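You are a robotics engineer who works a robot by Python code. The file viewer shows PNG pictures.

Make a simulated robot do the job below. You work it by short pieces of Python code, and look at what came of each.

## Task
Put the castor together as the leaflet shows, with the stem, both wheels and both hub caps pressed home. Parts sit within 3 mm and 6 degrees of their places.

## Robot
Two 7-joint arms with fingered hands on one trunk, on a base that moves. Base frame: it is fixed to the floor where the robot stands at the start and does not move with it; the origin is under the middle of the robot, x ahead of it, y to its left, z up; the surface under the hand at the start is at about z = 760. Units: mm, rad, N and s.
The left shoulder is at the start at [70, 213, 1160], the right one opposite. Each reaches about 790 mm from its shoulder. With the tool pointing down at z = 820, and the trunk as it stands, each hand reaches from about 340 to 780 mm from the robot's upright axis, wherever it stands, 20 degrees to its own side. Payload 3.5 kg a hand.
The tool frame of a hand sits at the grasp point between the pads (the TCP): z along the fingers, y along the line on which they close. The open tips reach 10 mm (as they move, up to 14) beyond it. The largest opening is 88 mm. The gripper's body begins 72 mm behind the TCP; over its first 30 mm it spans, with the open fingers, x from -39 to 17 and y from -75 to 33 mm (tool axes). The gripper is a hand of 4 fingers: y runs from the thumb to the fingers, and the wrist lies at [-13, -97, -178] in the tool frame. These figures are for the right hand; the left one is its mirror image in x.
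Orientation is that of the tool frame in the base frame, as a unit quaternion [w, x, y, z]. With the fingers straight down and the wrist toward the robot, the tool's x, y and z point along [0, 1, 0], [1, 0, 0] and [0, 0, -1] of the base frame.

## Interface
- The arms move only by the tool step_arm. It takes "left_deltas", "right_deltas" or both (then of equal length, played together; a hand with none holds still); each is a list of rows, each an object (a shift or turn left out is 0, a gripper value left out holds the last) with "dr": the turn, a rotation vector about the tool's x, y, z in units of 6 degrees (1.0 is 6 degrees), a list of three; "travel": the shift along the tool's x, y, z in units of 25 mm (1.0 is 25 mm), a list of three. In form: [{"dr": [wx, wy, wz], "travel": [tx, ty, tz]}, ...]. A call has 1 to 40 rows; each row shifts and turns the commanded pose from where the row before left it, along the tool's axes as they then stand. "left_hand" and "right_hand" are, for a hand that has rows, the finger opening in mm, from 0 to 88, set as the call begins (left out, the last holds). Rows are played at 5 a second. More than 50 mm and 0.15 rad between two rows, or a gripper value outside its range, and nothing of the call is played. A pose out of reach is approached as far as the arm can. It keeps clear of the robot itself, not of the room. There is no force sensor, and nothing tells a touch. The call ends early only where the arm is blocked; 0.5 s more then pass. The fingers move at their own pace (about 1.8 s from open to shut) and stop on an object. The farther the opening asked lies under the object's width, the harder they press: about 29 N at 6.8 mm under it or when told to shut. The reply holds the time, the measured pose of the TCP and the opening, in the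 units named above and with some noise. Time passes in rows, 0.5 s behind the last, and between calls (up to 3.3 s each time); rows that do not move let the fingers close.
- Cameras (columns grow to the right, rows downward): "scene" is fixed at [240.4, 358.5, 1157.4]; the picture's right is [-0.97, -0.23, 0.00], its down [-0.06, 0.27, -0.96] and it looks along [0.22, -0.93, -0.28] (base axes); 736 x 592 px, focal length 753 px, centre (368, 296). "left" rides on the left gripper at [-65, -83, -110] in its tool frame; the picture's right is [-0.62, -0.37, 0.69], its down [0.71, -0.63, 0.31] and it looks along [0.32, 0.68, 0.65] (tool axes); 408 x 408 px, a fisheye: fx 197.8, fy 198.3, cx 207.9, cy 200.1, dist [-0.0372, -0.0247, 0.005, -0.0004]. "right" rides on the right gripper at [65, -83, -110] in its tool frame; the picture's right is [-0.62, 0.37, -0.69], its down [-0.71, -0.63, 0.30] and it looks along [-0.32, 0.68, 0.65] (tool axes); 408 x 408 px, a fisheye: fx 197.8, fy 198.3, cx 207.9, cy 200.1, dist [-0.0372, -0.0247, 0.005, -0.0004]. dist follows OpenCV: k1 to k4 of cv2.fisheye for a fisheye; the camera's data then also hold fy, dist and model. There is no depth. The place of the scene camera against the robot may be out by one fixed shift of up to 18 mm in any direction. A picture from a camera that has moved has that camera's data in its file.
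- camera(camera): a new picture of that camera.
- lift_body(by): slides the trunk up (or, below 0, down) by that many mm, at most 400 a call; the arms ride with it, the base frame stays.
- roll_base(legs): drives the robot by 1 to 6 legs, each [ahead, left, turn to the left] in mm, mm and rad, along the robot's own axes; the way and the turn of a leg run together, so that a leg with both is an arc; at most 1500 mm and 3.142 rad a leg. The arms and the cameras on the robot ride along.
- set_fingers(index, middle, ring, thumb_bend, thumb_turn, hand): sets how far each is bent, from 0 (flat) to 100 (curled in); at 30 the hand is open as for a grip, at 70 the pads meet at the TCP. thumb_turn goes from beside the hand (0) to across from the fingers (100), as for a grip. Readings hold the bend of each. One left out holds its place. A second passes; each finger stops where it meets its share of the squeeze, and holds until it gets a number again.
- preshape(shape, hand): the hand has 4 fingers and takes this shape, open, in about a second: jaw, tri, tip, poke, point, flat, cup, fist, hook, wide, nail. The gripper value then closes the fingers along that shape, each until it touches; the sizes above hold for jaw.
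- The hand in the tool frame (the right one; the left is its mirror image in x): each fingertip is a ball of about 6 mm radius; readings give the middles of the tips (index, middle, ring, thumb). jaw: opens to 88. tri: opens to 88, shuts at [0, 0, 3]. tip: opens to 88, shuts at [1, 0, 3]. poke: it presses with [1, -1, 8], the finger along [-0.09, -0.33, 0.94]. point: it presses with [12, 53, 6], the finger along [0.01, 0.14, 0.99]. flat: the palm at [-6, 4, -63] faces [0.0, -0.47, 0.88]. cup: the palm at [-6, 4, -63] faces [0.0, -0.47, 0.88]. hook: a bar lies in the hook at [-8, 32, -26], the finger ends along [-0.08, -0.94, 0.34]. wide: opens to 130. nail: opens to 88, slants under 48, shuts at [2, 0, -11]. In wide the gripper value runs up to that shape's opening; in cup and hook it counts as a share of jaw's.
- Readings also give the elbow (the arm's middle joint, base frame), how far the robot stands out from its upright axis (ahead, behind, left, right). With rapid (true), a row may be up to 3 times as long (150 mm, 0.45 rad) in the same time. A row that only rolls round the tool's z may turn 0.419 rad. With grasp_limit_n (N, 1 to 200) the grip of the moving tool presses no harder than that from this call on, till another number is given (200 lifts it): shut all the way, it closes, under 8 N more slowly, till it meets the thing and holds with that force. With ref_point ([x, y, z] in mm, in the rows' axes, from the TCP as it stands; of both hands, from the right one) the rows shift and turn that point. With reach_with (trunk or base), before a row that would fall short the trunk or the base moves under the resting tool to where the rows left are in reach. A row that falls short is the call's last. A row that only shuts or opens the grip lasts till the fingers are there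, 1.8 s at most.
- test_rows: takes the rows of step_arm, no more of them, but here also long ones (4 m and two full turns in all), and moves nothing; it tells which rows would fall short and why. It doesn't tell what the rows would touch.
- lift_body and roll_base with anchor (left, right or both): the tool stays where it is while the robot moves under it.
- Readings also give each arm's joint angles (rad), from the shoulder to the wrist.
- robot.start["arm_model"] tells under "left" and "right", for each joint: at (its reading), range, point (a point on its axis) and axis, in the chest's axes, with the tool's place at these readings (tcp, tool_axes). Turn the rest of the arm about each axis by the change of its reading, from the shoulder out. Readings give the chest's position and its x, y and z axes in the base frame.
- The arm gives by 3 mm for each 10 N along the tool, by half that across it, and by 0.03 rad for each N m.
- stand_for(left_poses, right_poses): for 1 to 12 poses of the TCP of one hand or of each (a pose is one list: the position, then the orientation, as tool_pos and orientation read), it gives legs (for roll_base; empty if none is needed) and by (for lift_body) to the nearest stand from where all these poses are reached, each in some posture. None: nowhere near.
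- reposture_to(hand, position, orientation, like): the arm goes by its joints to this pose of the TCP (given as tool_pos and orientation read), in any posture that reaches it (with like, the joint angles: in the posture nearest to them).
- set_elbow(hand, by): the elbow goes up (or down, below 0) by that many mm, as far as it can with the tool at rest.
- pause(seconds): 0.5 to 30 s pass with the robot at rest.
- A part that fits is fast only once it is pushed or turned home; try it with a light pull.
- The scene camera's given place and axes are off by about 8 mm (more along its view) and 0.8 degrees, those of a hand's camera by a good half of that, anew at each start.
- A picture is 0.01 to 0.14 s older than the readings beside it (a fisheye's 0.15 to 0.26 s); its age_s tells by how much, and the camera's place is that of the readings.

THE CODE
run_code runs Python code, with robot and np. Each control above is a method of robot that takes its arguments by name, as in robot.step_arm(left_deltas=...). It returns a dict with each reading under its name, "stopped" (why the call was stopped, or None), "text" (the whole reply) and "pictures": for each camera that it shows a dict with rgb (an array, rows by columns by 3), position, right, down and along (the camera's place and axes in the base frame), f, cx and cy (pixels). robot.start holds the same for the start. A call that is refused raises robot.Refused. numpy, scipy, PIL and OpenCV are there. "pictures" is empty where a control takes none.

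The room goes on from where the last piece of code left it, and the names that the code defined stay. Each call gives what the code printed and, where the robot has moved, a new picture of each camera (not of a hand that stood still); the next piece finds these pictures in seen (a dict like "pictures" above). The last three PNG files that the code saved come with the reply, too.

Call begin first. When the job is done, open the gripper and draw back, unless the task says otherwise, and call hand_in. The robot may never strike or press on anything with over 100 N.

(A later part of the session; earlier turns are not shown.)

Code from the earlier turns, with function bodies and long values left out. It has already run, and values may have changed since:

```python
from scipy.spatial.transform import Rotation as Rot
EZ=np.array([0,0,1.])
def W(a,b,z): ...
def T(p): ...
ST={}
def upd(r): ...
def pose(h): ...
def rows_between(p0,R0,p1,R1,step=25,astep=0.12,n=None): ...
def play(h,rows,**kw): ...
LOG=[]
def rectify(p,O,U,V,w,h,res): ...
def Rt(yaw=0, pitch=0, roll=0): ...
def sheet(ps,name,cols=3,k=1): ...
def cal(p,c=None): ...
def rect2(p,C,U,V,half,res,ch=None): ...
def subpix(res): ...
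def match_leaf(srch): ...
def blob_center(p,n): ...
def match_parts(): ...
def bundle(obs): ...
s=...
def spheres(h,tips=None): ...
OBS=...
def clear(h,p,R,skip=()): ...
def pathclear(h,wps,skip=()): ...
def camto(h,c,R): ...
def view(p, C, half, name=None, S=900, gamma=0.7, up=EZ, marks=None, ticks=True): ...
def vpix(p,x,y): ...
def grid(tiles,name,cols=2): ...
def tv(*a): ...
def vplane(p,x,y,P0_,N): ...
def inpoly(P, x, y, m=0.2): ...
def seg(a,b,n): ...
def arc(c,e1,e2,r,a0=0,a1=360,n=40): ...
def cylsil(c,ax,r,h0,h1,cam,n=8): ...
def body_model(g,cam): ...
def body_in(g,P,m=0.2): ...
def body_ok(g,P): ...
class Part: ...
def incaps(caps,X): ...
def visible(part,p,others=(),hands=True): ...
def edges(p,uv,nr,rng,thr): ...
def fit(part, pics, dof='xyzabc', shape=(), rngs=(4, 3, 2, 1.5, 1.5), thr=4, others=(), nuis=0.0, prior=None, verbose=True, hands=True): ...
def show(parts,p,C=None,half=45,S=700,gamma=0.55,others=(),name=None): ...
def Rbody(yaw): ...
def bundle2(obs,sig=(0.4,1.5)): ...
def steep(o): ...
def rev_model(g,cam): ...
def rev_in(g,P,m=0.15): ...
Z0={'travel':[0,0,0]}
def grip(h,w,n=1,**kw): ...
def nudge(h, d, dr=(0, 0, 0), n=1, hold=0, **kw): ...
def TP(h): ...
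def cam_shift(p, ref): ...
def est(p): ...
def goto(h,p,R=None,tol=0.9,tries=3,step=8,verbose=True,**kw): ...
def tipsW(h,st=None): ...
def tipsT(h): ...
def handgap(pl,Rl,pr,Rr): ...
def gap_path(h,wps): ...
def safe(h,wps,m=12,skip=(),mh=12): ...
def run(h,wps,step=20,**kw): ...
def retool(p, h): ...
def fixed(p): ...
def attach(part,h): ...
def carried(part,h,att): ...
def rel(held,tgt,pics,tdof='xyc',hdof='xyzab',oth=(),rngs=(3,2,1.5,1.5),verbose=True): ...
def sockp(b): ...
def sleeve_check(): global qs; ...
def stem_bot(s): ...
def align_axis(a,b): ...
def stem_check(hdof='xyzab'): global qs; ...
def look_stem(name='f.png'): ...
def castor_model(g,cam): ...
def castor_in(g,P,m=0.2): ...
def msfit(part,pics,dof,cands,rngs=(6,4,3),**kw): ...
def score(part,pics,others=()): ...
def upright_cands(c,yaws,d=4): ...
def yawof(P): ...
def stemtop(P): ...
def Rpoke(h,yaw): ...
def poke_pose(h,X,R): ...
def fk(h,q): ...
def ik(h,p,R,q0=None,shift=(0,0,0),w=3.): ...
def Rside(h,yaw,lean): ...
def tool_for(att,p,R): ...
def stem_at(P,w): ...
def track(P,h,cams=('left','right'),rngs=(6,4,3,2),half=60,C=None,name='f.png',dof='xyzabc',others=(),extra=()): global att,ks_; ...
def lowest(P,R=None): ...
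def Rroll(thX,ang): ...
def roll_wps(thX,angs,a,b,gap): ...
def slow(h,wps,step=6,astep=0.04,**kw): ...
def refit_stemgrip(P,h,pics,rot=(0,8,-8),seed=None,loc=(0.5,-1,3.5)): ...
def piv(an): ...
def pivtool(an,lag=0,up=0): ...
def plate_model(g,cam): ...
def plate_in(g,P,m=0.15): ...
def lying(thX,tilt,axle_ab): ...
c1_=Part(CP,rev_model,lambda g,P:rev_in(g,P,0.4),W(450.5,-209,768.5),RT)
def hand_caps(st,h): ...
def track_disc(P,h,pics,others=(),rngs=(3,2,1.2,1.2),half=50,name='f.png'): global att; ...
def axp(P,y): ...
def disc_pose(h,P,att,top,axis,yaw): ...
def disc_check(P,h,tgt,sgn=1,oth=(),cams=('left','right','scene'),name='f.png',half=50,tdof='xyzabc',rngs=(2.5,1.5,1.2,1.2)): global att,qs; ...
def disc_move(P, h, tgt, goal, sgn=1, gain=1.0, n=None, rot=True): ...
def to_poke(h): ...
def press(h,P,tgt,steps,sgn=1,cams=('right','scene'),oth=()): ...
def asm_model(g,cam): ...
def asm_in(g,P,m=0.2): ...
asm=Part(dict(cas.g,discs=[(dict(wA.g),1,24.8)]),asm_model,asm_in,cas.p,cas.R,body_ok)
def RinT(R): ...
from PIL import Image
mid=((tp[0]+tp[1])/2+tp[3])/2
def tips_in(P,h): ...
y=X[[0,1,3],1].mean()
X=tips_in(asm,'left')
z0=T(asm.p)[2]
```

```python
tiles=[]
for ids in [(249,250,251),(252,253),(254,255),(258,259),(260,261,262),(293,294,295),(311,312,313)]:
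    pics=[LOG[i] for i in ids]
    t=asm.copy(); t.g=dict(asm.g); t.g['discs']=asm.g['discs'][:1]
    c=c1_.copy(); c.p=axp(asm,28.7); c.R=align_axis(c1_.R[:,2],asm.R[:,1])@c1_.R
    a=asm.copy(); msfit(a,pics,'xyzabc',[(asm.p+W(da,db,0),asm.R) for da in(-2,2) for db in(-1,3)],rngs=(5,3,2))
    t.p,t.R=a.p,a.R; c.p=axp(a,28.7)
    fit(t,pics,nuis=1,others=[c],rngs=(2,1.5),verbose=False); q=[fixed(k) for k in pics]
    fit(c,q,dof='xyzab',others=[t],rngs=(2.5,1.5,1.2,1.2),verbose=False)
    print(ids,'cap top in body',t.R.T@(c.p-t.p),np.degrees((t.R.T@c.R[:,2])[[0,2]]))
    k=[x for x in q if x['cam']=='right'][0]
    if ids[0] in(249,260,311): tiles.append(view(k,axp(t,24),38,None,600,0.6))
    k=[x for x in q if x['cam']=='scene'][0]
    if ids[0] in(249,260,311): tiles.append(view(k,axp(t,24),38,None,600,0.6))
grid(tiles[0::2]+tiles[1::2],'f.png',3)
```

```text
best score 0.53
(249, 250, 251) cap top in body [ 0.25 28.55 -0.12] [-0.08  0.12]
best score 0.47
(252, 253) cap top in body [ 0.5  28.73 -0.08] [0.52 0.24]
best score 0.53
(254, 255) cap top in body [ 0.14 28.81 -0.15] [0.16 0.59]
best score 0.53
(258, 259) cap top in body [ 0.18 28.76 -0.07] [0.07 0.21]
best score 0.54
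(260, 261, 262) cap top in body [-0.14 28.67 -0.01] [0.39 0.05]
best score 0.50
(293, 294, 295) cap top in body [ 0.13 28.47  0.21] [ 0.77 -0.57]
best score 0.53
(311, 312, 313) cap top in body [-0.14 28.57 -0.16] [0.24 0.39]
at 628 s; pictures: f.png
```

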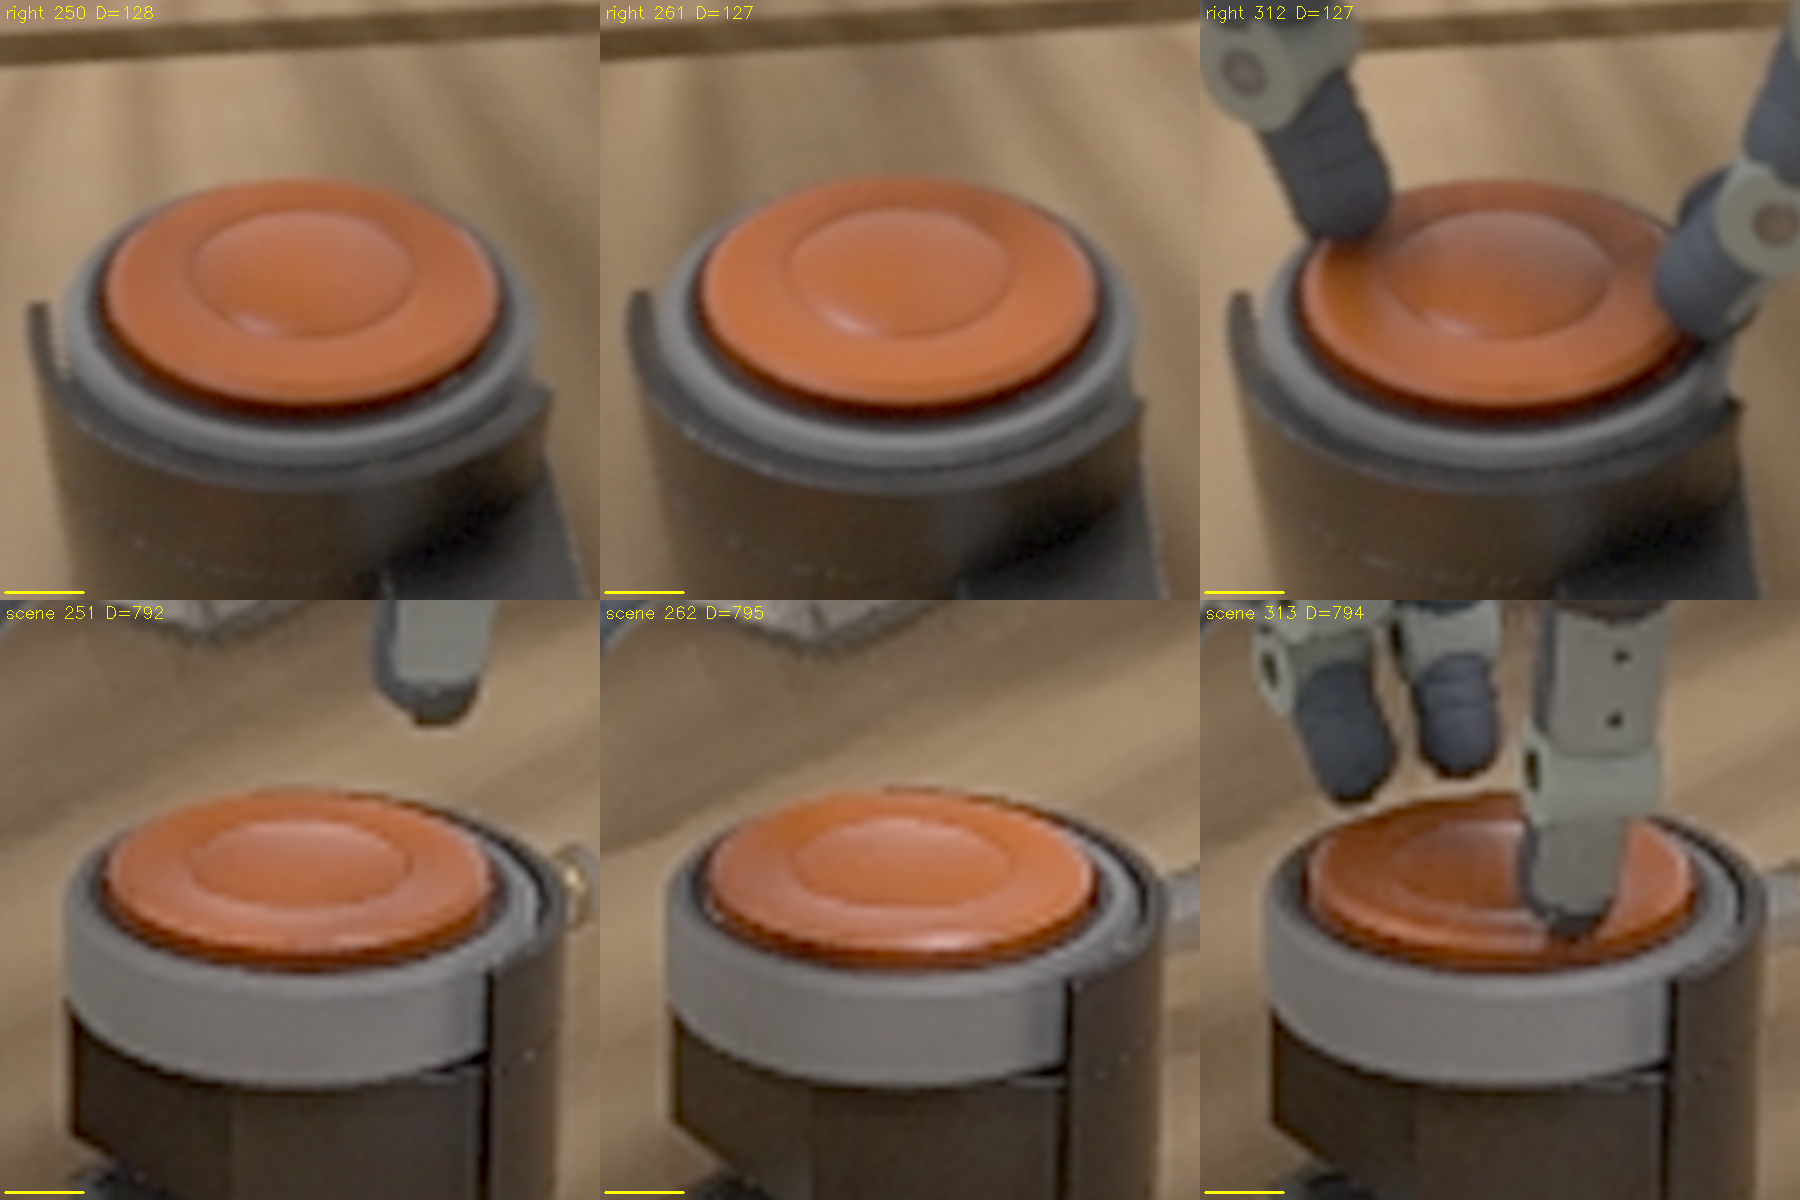

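```python
def servo_tips(P,h,goal_mid,Rg,tries=3,cams=('left','right','scene'),tol=1.0):
    # bring the middle between the tips to a point of the body (body frame)
    for i in range(tries):
        track(P,None,cams=cams,rngs=(3,2)); X=tips_in(P,h); m=((X[0]+X[1])/2+X[3])/2
        e=np.array(goal_mid)-m; print('e',e)
        if np.linalg.norm(e)<tol: break
        p0,R0=pose(h); play(h,rows_between(p0,R0,p0+P.R@e*(1 if np.linalg.norm(e)>3 else 0.8),Rg if np.linalg.norm(e)>3 else R0,step=3,astep=0.03)+[Z0,Z0])
grip('left',75,n=3)
thX=np.degrees(np.arctan2(T(asm.R[:,0])[1],T(asm.R[:,0])[0])); print(thX)
Rg=align_axis(EZ,asm.R[:,1])@Rt(thX-8)
pg=axp(asm,17.8)-Rg@mid
goto('left',pg+asm.R[:,1]*16,Rg,step=4)
servo_tips(asm,'left',(0,17.8,0),Rg,tries=4)
```

```text
left ask 75 width 75.9 tips [[-6.8, 42.7, 3.2], [7.0, 42.8, 3.2], [20.8, -6.5, -46.1], [0.0, -44.1, 3.1]] [36.0, 36.0, 95.0, 36.0, 98.0]
-15.10313264000913
left at T [ 522.75 -120.89  823.2 ] err [-0.65  1.01 -0.67] [-0.28  0.13  0.27] w 75.9 j [1.738, 0.195, 0.92, 1.824, 0.682, 0.572, -0.497]
fit T [ 522.16 -118.38  785.71] moved [-0.37 -1.05  0.31] turn [-0.8   0.08 -0.26] sd [0.35 0.34 0.33 0.11 0.12 0.13] n 980 med|r| 0.27 {}
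X [ 0.97 -0.26 -0.01] Y [ 0.   -0.04  1.  ] Z [-0.26 -0.97 -0.03] score 0.59
left tips in body [[42.1, 33.9, 13.7], [44.1, 33.9, -0.0], [-2.9, 83.2, -20.4], [-43.0, 34.0, -5.0]] ang [  18.   -0.  -98. -173.] r [44.2 44.1 20.6 43.3]
e [ -0.06 -16.11  -0.92]
fit T [ 521.8  -118.5   786.48] moved [-0.9  -0.74  1.08] turn [-0.23  0.15 -0.03] sd [0.35 0.33 0.33 0.11 0.12 0.13] n 943 med|r| 0.26 {}
X [ 0.97 -0.26 -0.01] Y [ 0.   -0.04  1.  ] Z [-0.26 -0.96 -0.04] score 0.59
left tips in body [[42.7, 16.7, 12.8], [44.8, 16.7, -0.9], [-2.1, 66.1, -21.4], [-42.3, 16.9, -5.9]] ang [  17.   -1.  -96. -172.] r [44.6 44.8 21.5 42.7]
e [-0.73  0.99 -0.01]
fit T [ 522.35 -118.78  786.5 ] moved [-0.67 -0.63  0.86] turn [-0.03  0.19  0.09] sd [0.35 0.34 0.33 0.11 0.12 0.13] n 952 med|r| 0.28 {}
X [ 0.97 -0.26 -0.01] Y [ 0.   -0.04  1.  ] Z [-0.26 -0.96 -0.04] score 0.58
left tips in body [[40.6, 16.3, 10.5], [42.6, 16.3, -3.2], [-4.1, 65.7, -23.7], [-44.4, 16.6, -8.3]] ang [  14.   -4. -100. -169.] r [42.  42.8 24.1 45.2]
e [1.38 1.32 2.34]
fit T [ 522.02 -118.41  786.24] moved [-0.63 -0.87  0.82] turn [-0.43  0.07 -0.24] sd [0.35 0.34 0.33 0.11 0.12 0.13] n 917 med|r| 0.27 {}
X [ 0.97 -0.26 -0.01] Y [ 0.   -0.04  1.  ] Z [-0.26 -0.96 -0.03] score 0.58
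left tips in body [[43.8, 18.6, 14.4], [45.9, 18.5, 0.8], [-1.0, 67.7, -20.0], [-41.2, 18.6, -4.4]] ang [  18.    1.  -93. -174.] r [46.2 45.9 20.  41.4]
e [-1.85 -0.81 -1.62]
at 638 s; pictures: scene, left, f.png
```

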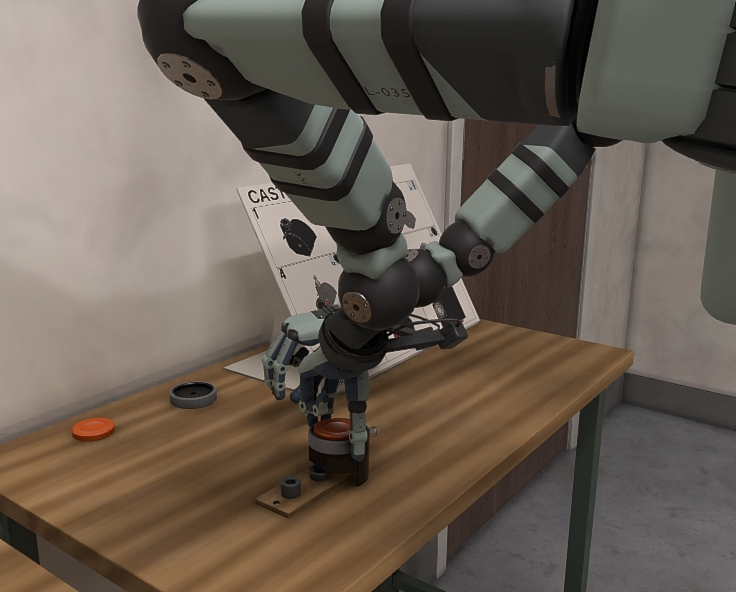

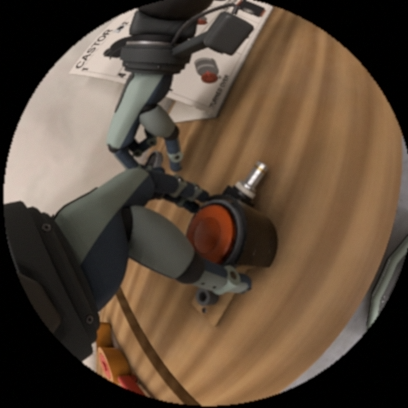

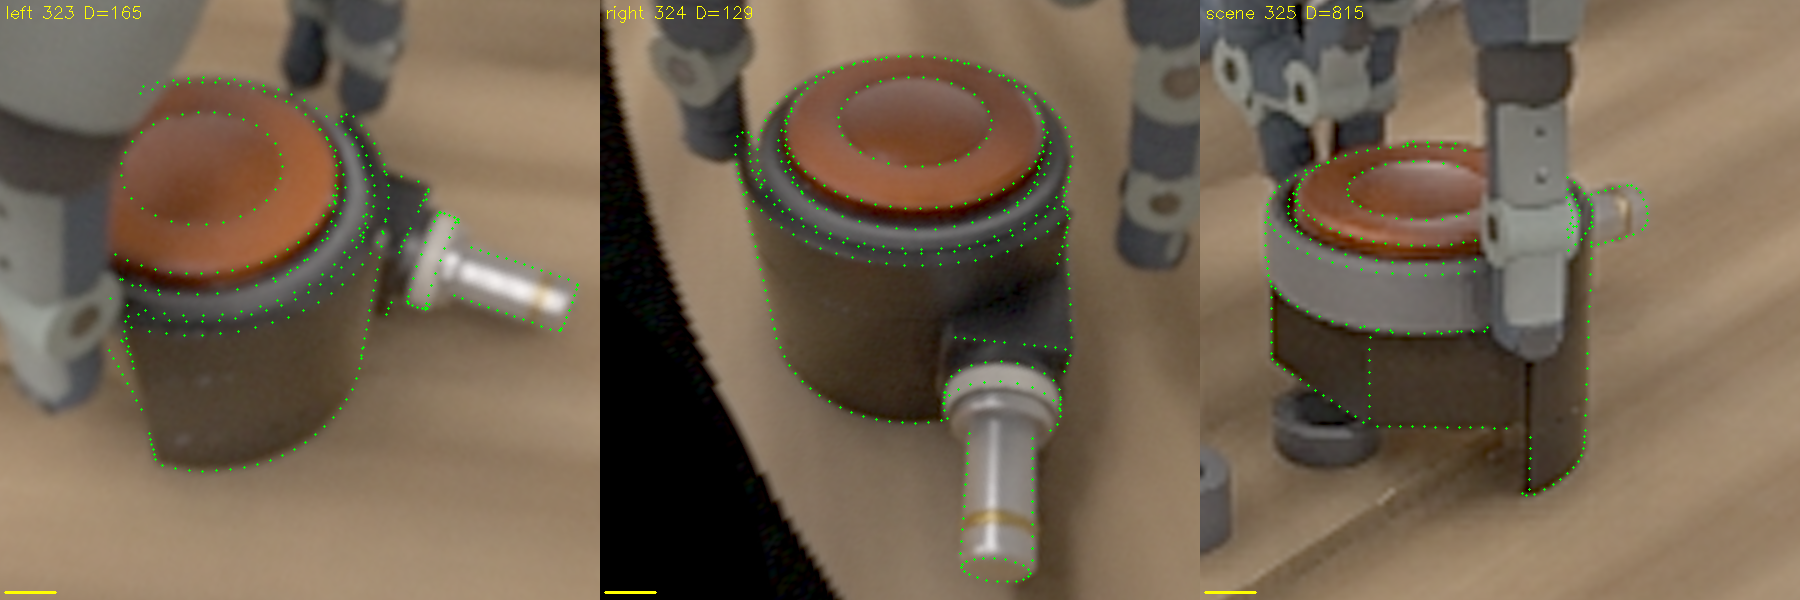

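```python
tips_in(asm,'left')
grip('left',50,n=10,grasp_limit_n=7); grip('left',42,n=4,grasp_limit_n=18); grip('left',38,n=4,grasp_limit_n=25)
track(asm,None,cams=('left','right','scene'),rngs=(3,2),name='e.png'); tips_in(asm,'left'); att=attach(asm,'left')
nudge('left',(0,0,12),n=6,hold=2)
track(asm,'left',cams=('left','right','scene'),rngs=(4,3,2)); tips_in(asm,'left')
```

```text
left tips in body [[41.9, 18.8, 13.6], [44.0, 18.7, -0.0], [-2.9, 67.9, -20.8], [-43.1, 18.8, -5.2]] ang [  18.   -0.  -98. -173.] r [44.1 44.  21.  43.4]
left ask 50 width 55.8 tips [[-7.4, 32.7, 4.4], [7.4, 32.7, 3.1], [20.8, -3.5, -55.0], [0.0, -34.2, 3.5]] [45.0, 45.0, 100.0, 44.0, 99.0]
left ask 42 width 50.5 tips [[-6.8, 31.9, 3.8], [6.8, 33.8, 3.0], [20.8, -3.5, -55.0], [0.7, -33.3, 3.1]] [46.0, 46.0, 100.0, 49.0, 100.0]
left ask 38 width 47.0 tips [[-8.0, 31.4, 3.9], [6.8, 33.8, 3.0], [20.8, -3.5, -55.0], [0.1, -32.2, 2.9]] [46.0, 46.0, 100.0, 54.0, 100.0]
fit T [ 523.14 -119.12  786.13] moved [-0.38 -0.81  0.6 ] turn [-0.14  0.17 -0.19] sd [0.35 0.34 0.33 0.11 0.12 0.14] n 904 med|r| 0.26 {}
X [ 0.95 -0.3  -0.02] Y [ 0.   -0.04  1.  ] Z [-0.3  -0.95 -0.04] score 0.59
left tips in body [[29.8, 18.2, 11.7], [33.7, 19.0, -2.8], [-2.3, 76.7, -21.0], [-32.7, 18.9, -2.6]] ang [  21.   -5.  -96. -175.] r [32.  33.8 21.1 32.8]
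fit T [ 524.15 -118.46  798.62] moved [-0.26 -0.91  0.48] turn [-0.2  -0.16 -0.24] sd [0.35 0.34 0.33 0.11 0.12 0.14] n 871 med|r| 0.29 {}
X [ 0.96 -0.29 -0.02] Y [-0.   -0.07  1.  ] Z [-0.29 -0.96 -0.07] score 0.57
left in-hand change [ 0.59  0.39 -0.58] [ 0.28  1.78 -0.73] w 46.3 [[-8.0, 31.4, 3.9], [8.8, 33.3, 3.1], [20.8, -3.5, -55.0], [-0.4, -31.7, 3.3]]
left tips in body [[29.2, 18.1, 12.0], [32.9, 18.2, -4.5], [-2.6, 75.4, -22.8], [-32.7, 17.8, -2.5]] ang [  22.   -8.  -96. -176.] r [31.6 33.2 23.  32.8]
at 645 s; pictures: scene, left, e.png, f.png
```

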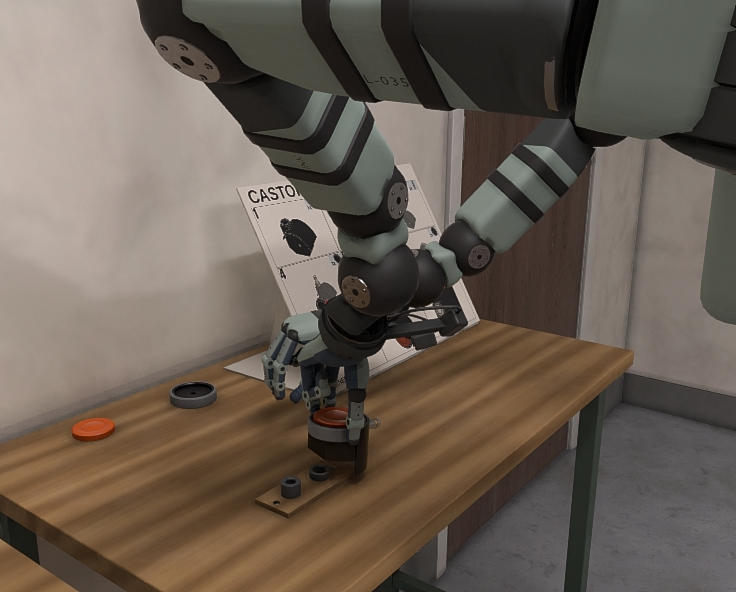

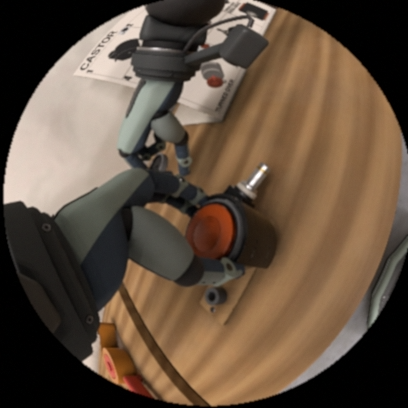

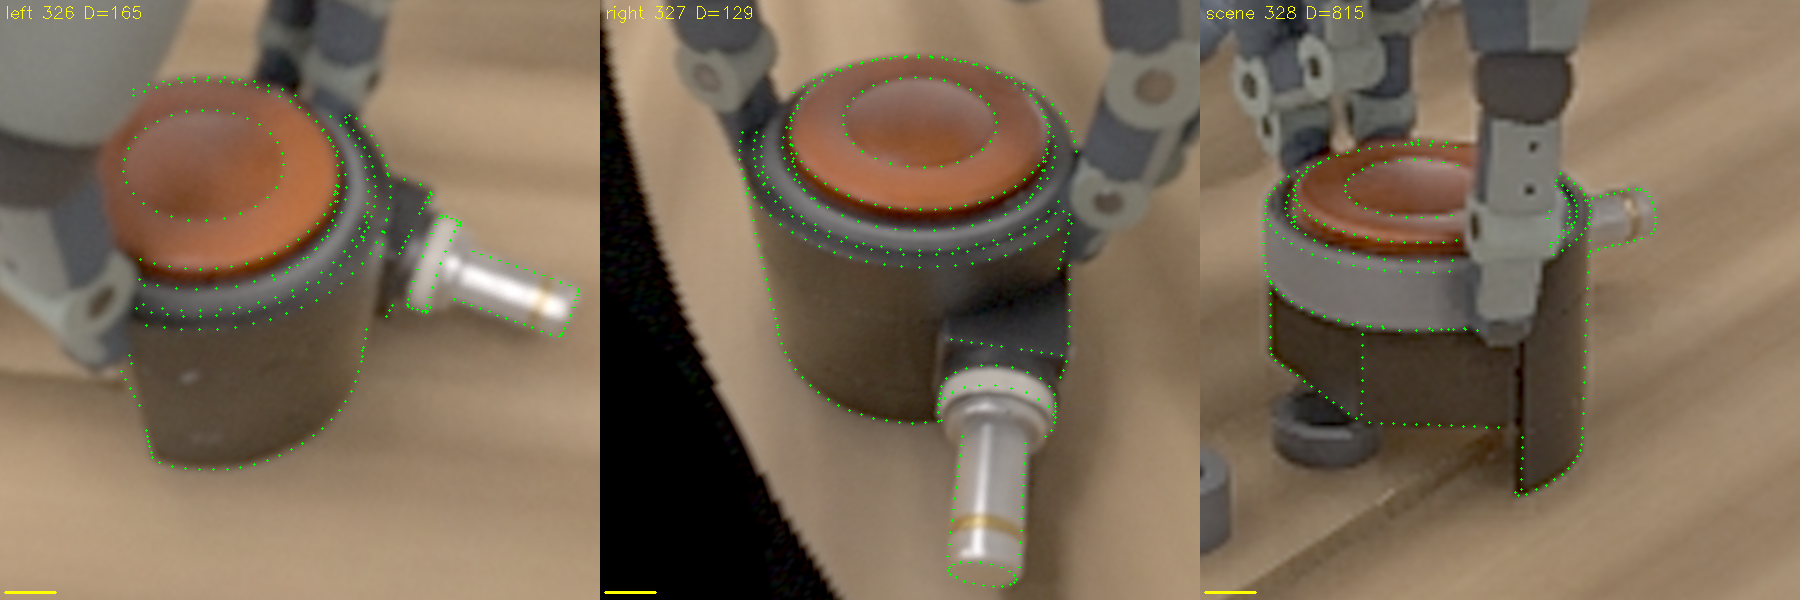

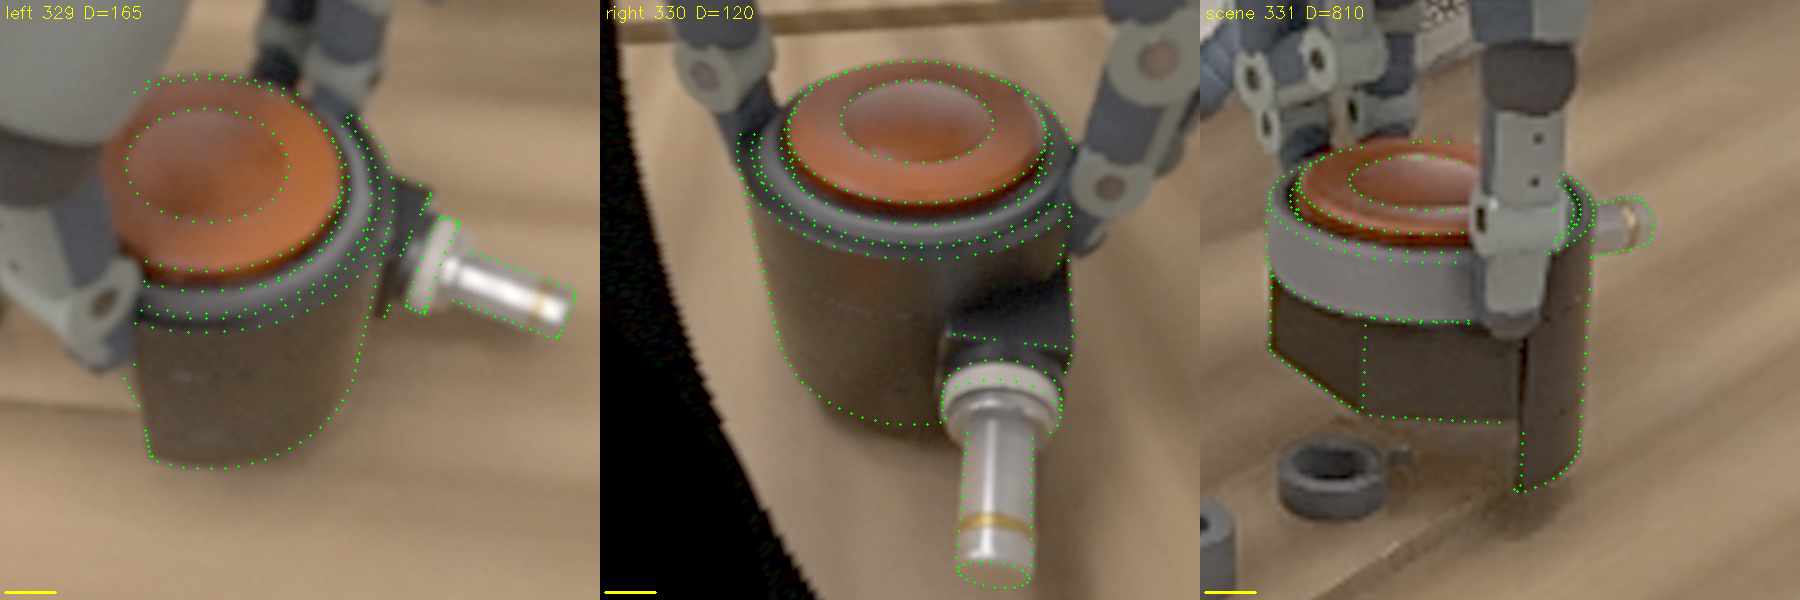

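```python
OBS['body']=(asm.p.copy(),36,830); OBS['stem']=(stem_at(asm,55),22,810)
wp=[camto('right',W(490,-300,890),Rt(58,25))]
if safe('right',wp): run('right',wp)
thH=-18; PH=W(530,-205,868); RH=Rroll(thH,0)
for ang in (90,75,60,45,30,15,0):
    pp=W(524+6*(90-ang)/90,-119-86*(90-ang)/90,868); tp_,tR_=tool_for(att,pp,Rroll(thH,ang)); 
    s=ik('left',tp_,tR_,q0=None if ang==90 else s['q']); print(ang,T(tp_),s,clear('left',tp_,tR_,skip=('body','stem')))
def right_grasp(P,y=-5,w=8):
    R=np.stack([P.R[:,2],P.R[:,0],P.R[:,1]],1)   # x=Z, y=X, z=Y
    m=np.array([-0.3,0,3.0]); c=P.p+P.R@np.array([-0.7,y,w]); return c-R@m,R
tmp=asm.copy(); tmp.p,tmp.R=PH,RH
pr_,Rr_=right_grasp(tmp); print(np.linalg.det(Rr_),T(pr_),ik('right',pr_,Rr_),clear('right',pr_,Rr_,skip=('body','stem')))
pre=pr_-Rr_[:,2]*60; print(T(pre),ik('right',pre,Rr_),clear('right',pre,Rr_,skip=('body','stem')))
```

```text
OK [array([ 609.62, -231.23,  825.38])] [(39.5, 'stem', 10)] [(29.7, 8, 4)] every row is in reach
right at T [ 608.7  -230.97  826.6 ] err [ 0.92 -0.26 -1.22] [-0.18 -0.17  0.09] w 8.9 j [1.62, 0.616, 0.614, 1.48, -0.447, -0.141, -1.518] elbow [ 367.04 -497.82 1154.6 ]
90 [ 522.77 -119.08  889.35] {'err': 0.0, 'q': array([ 1.88,  0.32,  1.03,  1.94,  0.74,  0.46, -0.48]), 'margin': 0.57, 'elbow': array([ 389.79,  155.38, 1237.94])} (99.6, 'holder', 3)
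75 [ 525.48 -128.14  888.74] {'err': 0.0, 'q': array([ 1.75,  0.51,  1.08,  1.92,  0.5 ,  0.38, -0.64]), 'margin': 0.59, 'elbow': array([ 378.66,  206.72, 1200.79])} (98.4, 'holder', 3)
60 [ 528.09 -137.54  886.71] {'err': 0.0, 'q': array([ 1.68,  0.59,  1.01,  1.87,  0.19,  0.22, -0.7 ]), 'margin': 0.64, 'elbow': array([ 369.2 ,  229.05, 1179.03])} (96.5, 'holder', 3)
45 [ 530.48 -147.6   883.42] {'err': 0.0, 'q': array([ 1.61,  0.59,  0.9 ,  1.77, -0.13,  0.04, -0.65]), 'margin': 0.75, 'elbow': array([ 367.86,  231.72, 1156.68])} (94.6, 'holder', 3)
30 [ 532.55 -158.62  879.07] {'err': 0.0, 'q': array([ 1.45,  0.57,  0.9 ,  1.62, -0.39, -0.13, -0.57]), 'margin': 0.9, 'elbow': array([ 366.18,  226.23, 1115.19])} (86.8, 'holder', 13)
15 [ 534.25 -170.82  873.97] {'err': 0.0, 'q': array([ 1.2 ,  0.54,  1.07,  1.42, -0.53, -0.32, -0.5 ]), 'margin': 0.93, 'elbow': array([ 352.9 ,  214.46, 1054.41])} (50.1, 'holder', 13)
0 [ 535.51 -184.35  868.46] {'err': 0.0, 'q': array([ 0.93,  0.43,  1.3 ,  1.18, -0.64, -0.54, -0.39]), 'margin': 0.82, 'elbow': array([330.73, 182.42, 992.48])} (12.5, 'holder', 13)
1.0000000000000002 [ 526.86 -212.39  876.3 ] {'err': 0.0, 'q': array([ 0.69,  0.89,  1.43,  1.8 , -0.83,  0.05, -0.68]), 'margin': 0.64, 'elbow': array([ 248.07, -551.96, 1002.52])} (51.3, 'table', 13)
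[ 508.32 -269.46  876.3 ] {'err': 0.0, 'q': array([ 0.65,  1.04,  1.43,  1.83, -0.85, -0.07, -0.62]), 'margin': 0.61, 'elbow': array([ 219.98, -582.23, 1025.39])} (51.3, 'table', 13)
at 647 s; pictures: scene, right
```

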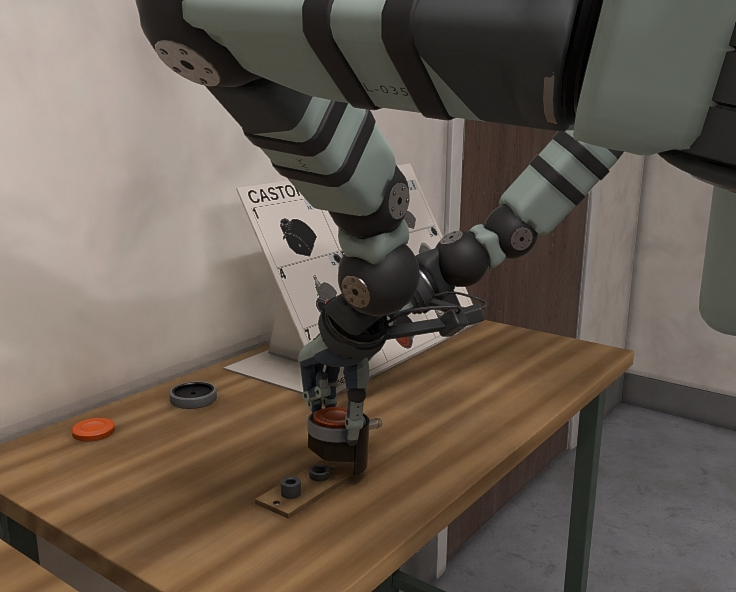

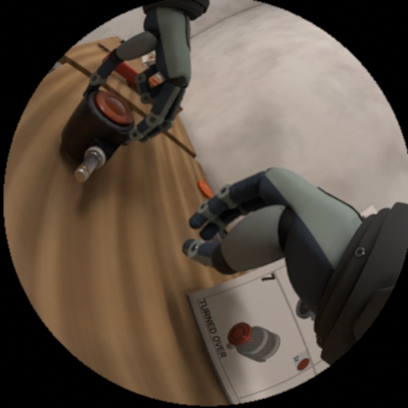

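```python
PH=W(530,-205,885); RH=Rroll(thH,5); tmp.p,tmp.R=PH,RH
pr_,Rr_=right_grasp(tmp); pre=pr_-Rr_[:,2]*95
p0,R0=pose('right')
Rm=R0@Rot.from_rotvec(0.5*Rot.from_matrix(R0.T@Rr_).as_rotvec()).as_matrix()
wp=[(W(570,-260,880),R0),(W(530,-290,895),Rm),(pre,Rr_)]
if safe('right',wp):
    run('right',wp); grip('right',84,n=6,grasp_limit_n=7)
```

```text
OK [array([ 570., -260.,  880.]), array([ 530., -290.,  895.]), array([ 497.4 , -303.06,  884.29])] [(53.3, 'table', 3), (85.6, 'stem', 0), (48.7, 'table', 13)] [(55.4, 4, 4), (80.8, 5, 4), (122.6, 5, 0)] every row is in reach
right at T [ 497.68 -302.84  883.5 ] err [-0.27 -0.21  0.79] [ 0.22 -0.15 -0.04] w 8.9 j [0.995, 1.016, 0.869, 1.777, -1.216, -0.063, -0.433] elbow [ 255.67 -581.28 1049.3 ]
right ask 84 width 79.4 tips [[6.7, 48.2, 2.8], [-7.1, 47.9, 2.6], [-21.6, -6.5, -47.4], [0.1, -48.6, 1.2]] [32.0, 32.0, 95.0, 35.0, 98.0]
at 659 s; pictures: scene, right
```

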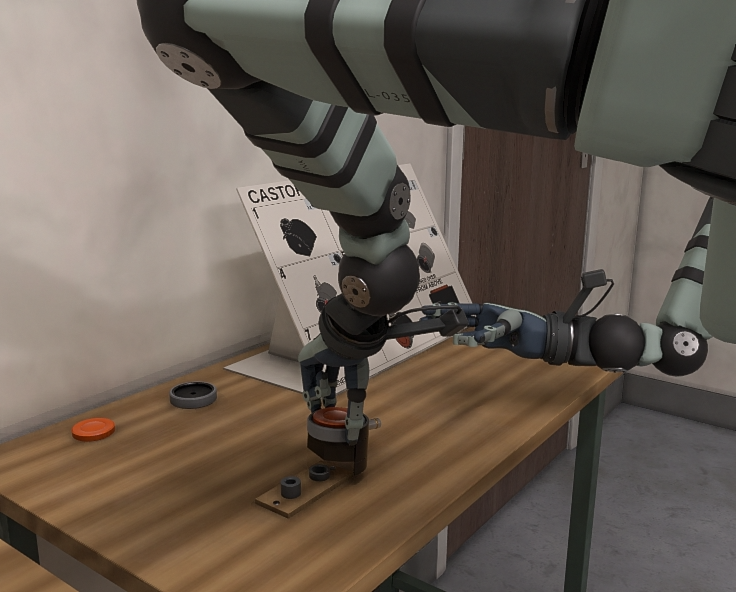

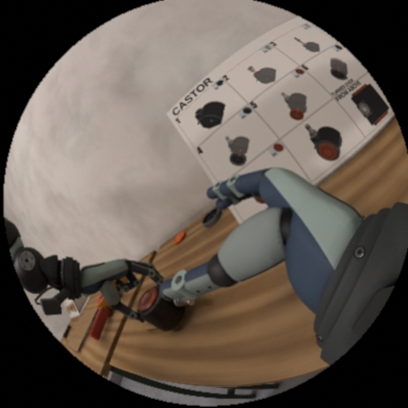

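```python
OBS.pop('body',None); OBS.pop('stem',None)
def lw(a,b,z,ang): return tool_for(att,W(a,b,z),Rroll(thH,ang))
wp=[lw(524,-122,825,90),lw(527,-160,828,65),lw(528,-175,832,45)]
if safe('left',wp):
    slow('left',wp,step=7,astep=0.06)
    track(asm,'left',cams=('left','right','scene'),rngs=(5,4,3,2)); tips_in(asm,'left')
def capcheck(P,pics,sgn=1,top=28.7):
    t=P.copy(); t.g=dict(P.g); t.g['discs']=[d for d in P.g['discs'] if not(d[1]==sgn and 'ri' in d[0])]
    c=c1_.copy(); c.p=axp(P,top*sgn); c.R=align_axis(c1_.R[:,2],P.R[:,1]*sgn)@c1_.R
    fit(t,pics,nuis=1,others=[c],rngs=(2,1.5),verbose=False); q=[fixed(k) for k in pics]
    fit(c,q,dof='xyzabc',others=[t],rngs=(2.5,1.5,1.2,1.2),verbose=False)
    print('cap top in body',t.R.T@(c.p-t.p),np.degrees((t.R.T@c.R[:,2])[[0,2]]))
capcheck(asm,ks_)
```

```text
OK [array([ 522.77, -122.08,  846.35]), array([ 528.57, -151.46,  847.54]), array([ 531.48, -160.6 ,  847.42])] [(31.5, 'holder', 1), (57.7, 'holder', 3), (61.3, 'holder', 3)] [(118.8, 15, 3), (132.3, 0, 1), (124.4, 0, 1)] every row is in reach
left at T [ 530.42 -159.94  847.5 ] err [ 1.06 -0.66 -0.08] [0.19 0.18 0.21] j [1.473, 0.574, 0.995, 1.698, -0.112, 0.045, -0.737]
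fit T [ 527.06 -173.61  832.02] moved [-0.87  0.5   0.9 ] turn [0.61 0.59 0.26] sd [0.42 0.44 0.39 0.13 0.16 0.13] n 860 med|r| 0.30 {}
X [ 0.95 -0.31  0.02] Y [0.21 0.67 0.71] Z [-0.23 -0.67  0.7 ] score 0.63
left in-hand change [ 1.01 -0.18 -1.26] [-0.39  0.69  0.49] w 45.8 [[-7.2, 30.4, 2.8], [7.5, 31.8, 2.1], [20.8, -3.5, -55.0], [-0.4, -33.2, 3.1]]
left tips in body [[28.6, 17.8, 11.7], [31.5, 17.7, -2.8], [-2.1, 74.0, -22.6], [-34.0, 17.0, -1.5]] ang [  22.   -5.  -95. -177.] r [30.9 31.6 22.7 34. ]
cap top in body [ 0.75 27.82 -0.28] [ 0.6  -0.02]
at 663 s; pictures: scene, left, f.png
```

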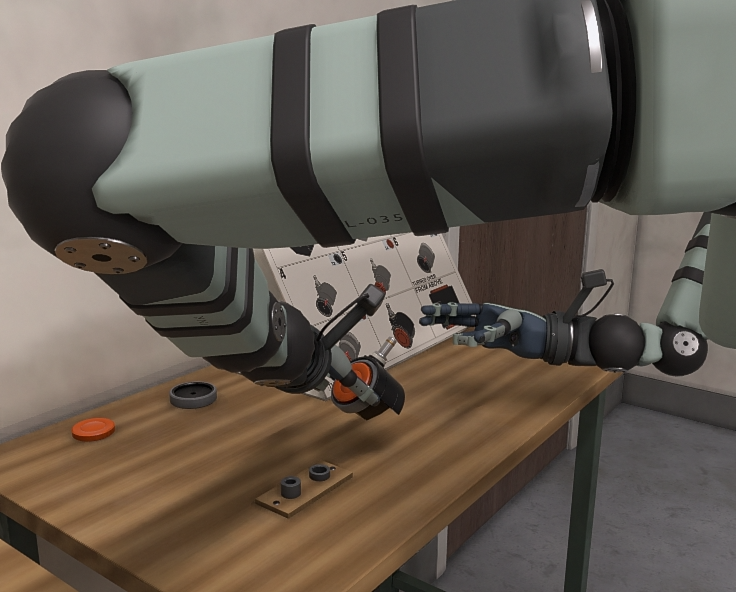

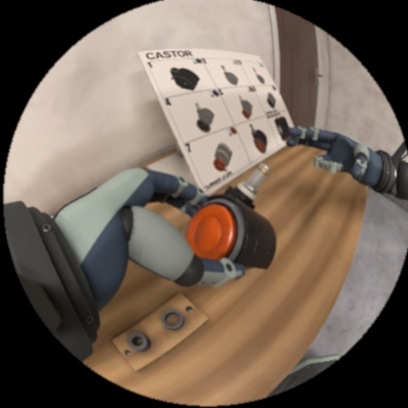

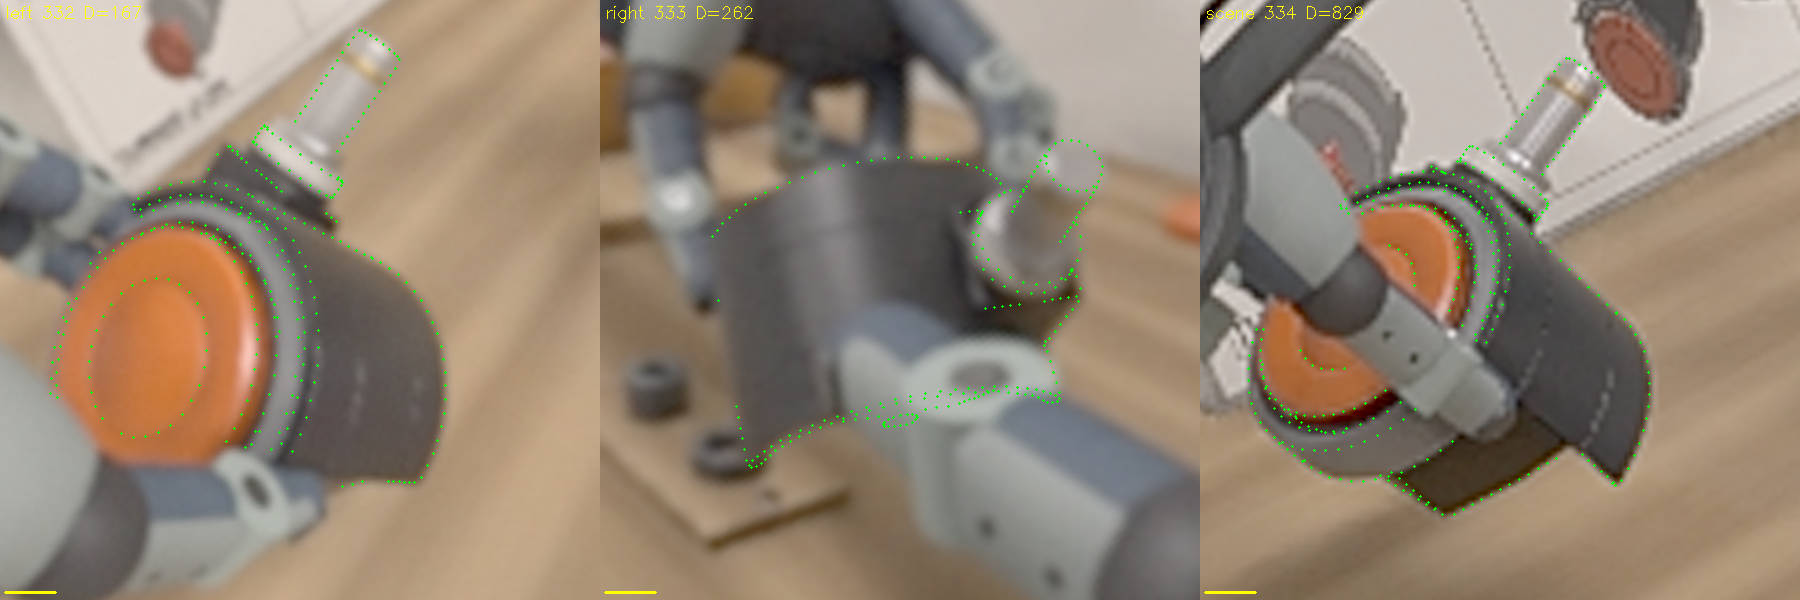

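```python
ref=ks_[0]
wp=[lw(529,-190,845,28),lw(530,-198,858,16)]
if safe('left',wp):
    slow('left',wp,step=5,astep=0.05)
    track(asm,'left',cams=('left','right','scene'),rngs=(5,4,3,2),name='e.png'); tips_in(asm,'left'); capcheck(asm,ks_)
    a=ks_[0]['rgb'].astype(float); b=ref['rgb'].astype(float)
    def red(im): return np.clip((im[...,0]-im[...,2])/(im.sum(2)+1)*4-0.7,0,1)*255
    t=np.stack([red(a),red(b),red(b)],2)[190:280,170:260].astype(np.uint8)
    Image.fromarray(np.hstack([ref['rgb'][190:280,170:260],ks_[0]['rgb'][190:280,170:260],t])).resize((1620,540),Image.BICUBIC).save('f.png')
```

```text
OK [array([ 533.46, -173.39,  855.62]), array([ 535.03, -179.64,  864.81])] [(58.5, 'holder', 13), (42.3, 'holder', 13)] [(112.7, 0, 1), (107.8, 0, 1)] every row is in reach
left at T [ 537.35 -177.53  863.  ] err [-2.32 -2.11  1.81] [-0.3  -0.16 -0.38] j [1.161, 0.541, 1.147, 1.428, -0.456, -0.321, -0.541]
fit T [ 529.93 -197.2   857.5 ] moved [ 0.06 -0.09 -0.11] turn [-0.15  0.05 -0.04] sd [0.4  0.43 0.38 0.15 0.16 0.14] n 701 med|r| 0.29 {}
X [ 0.95 -0.3  -0.01] Y [0.29 0.91 0.28] Z [-0.07 -0.27  0.96] score 0.49
left in-hand change [-0.19 -1.02  0.37] [ 0.18 -0.08 -0.66] w 45.5 [[-7.2, 30.4, 2.8], [7.5, 31.8, 2.1], [20.8, -3.5, -55.0], [0.7, -32.1, 2.8]]
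left tips in body [[29.4, 18.3, 12.0], [32.5, 18.2, -2.5], [-1.1, 74.4, -22.6], [-31.8, 17.5, -3.0]] ang [  22.   -4.  -93. -175.] r [31.8 32.6 22.6 31.9]
cap top in body [ 0.7  27.52 -0.41] [ 0.82 -1.61]
at 667 s; pictures: scene, left, e.png, f.png
```

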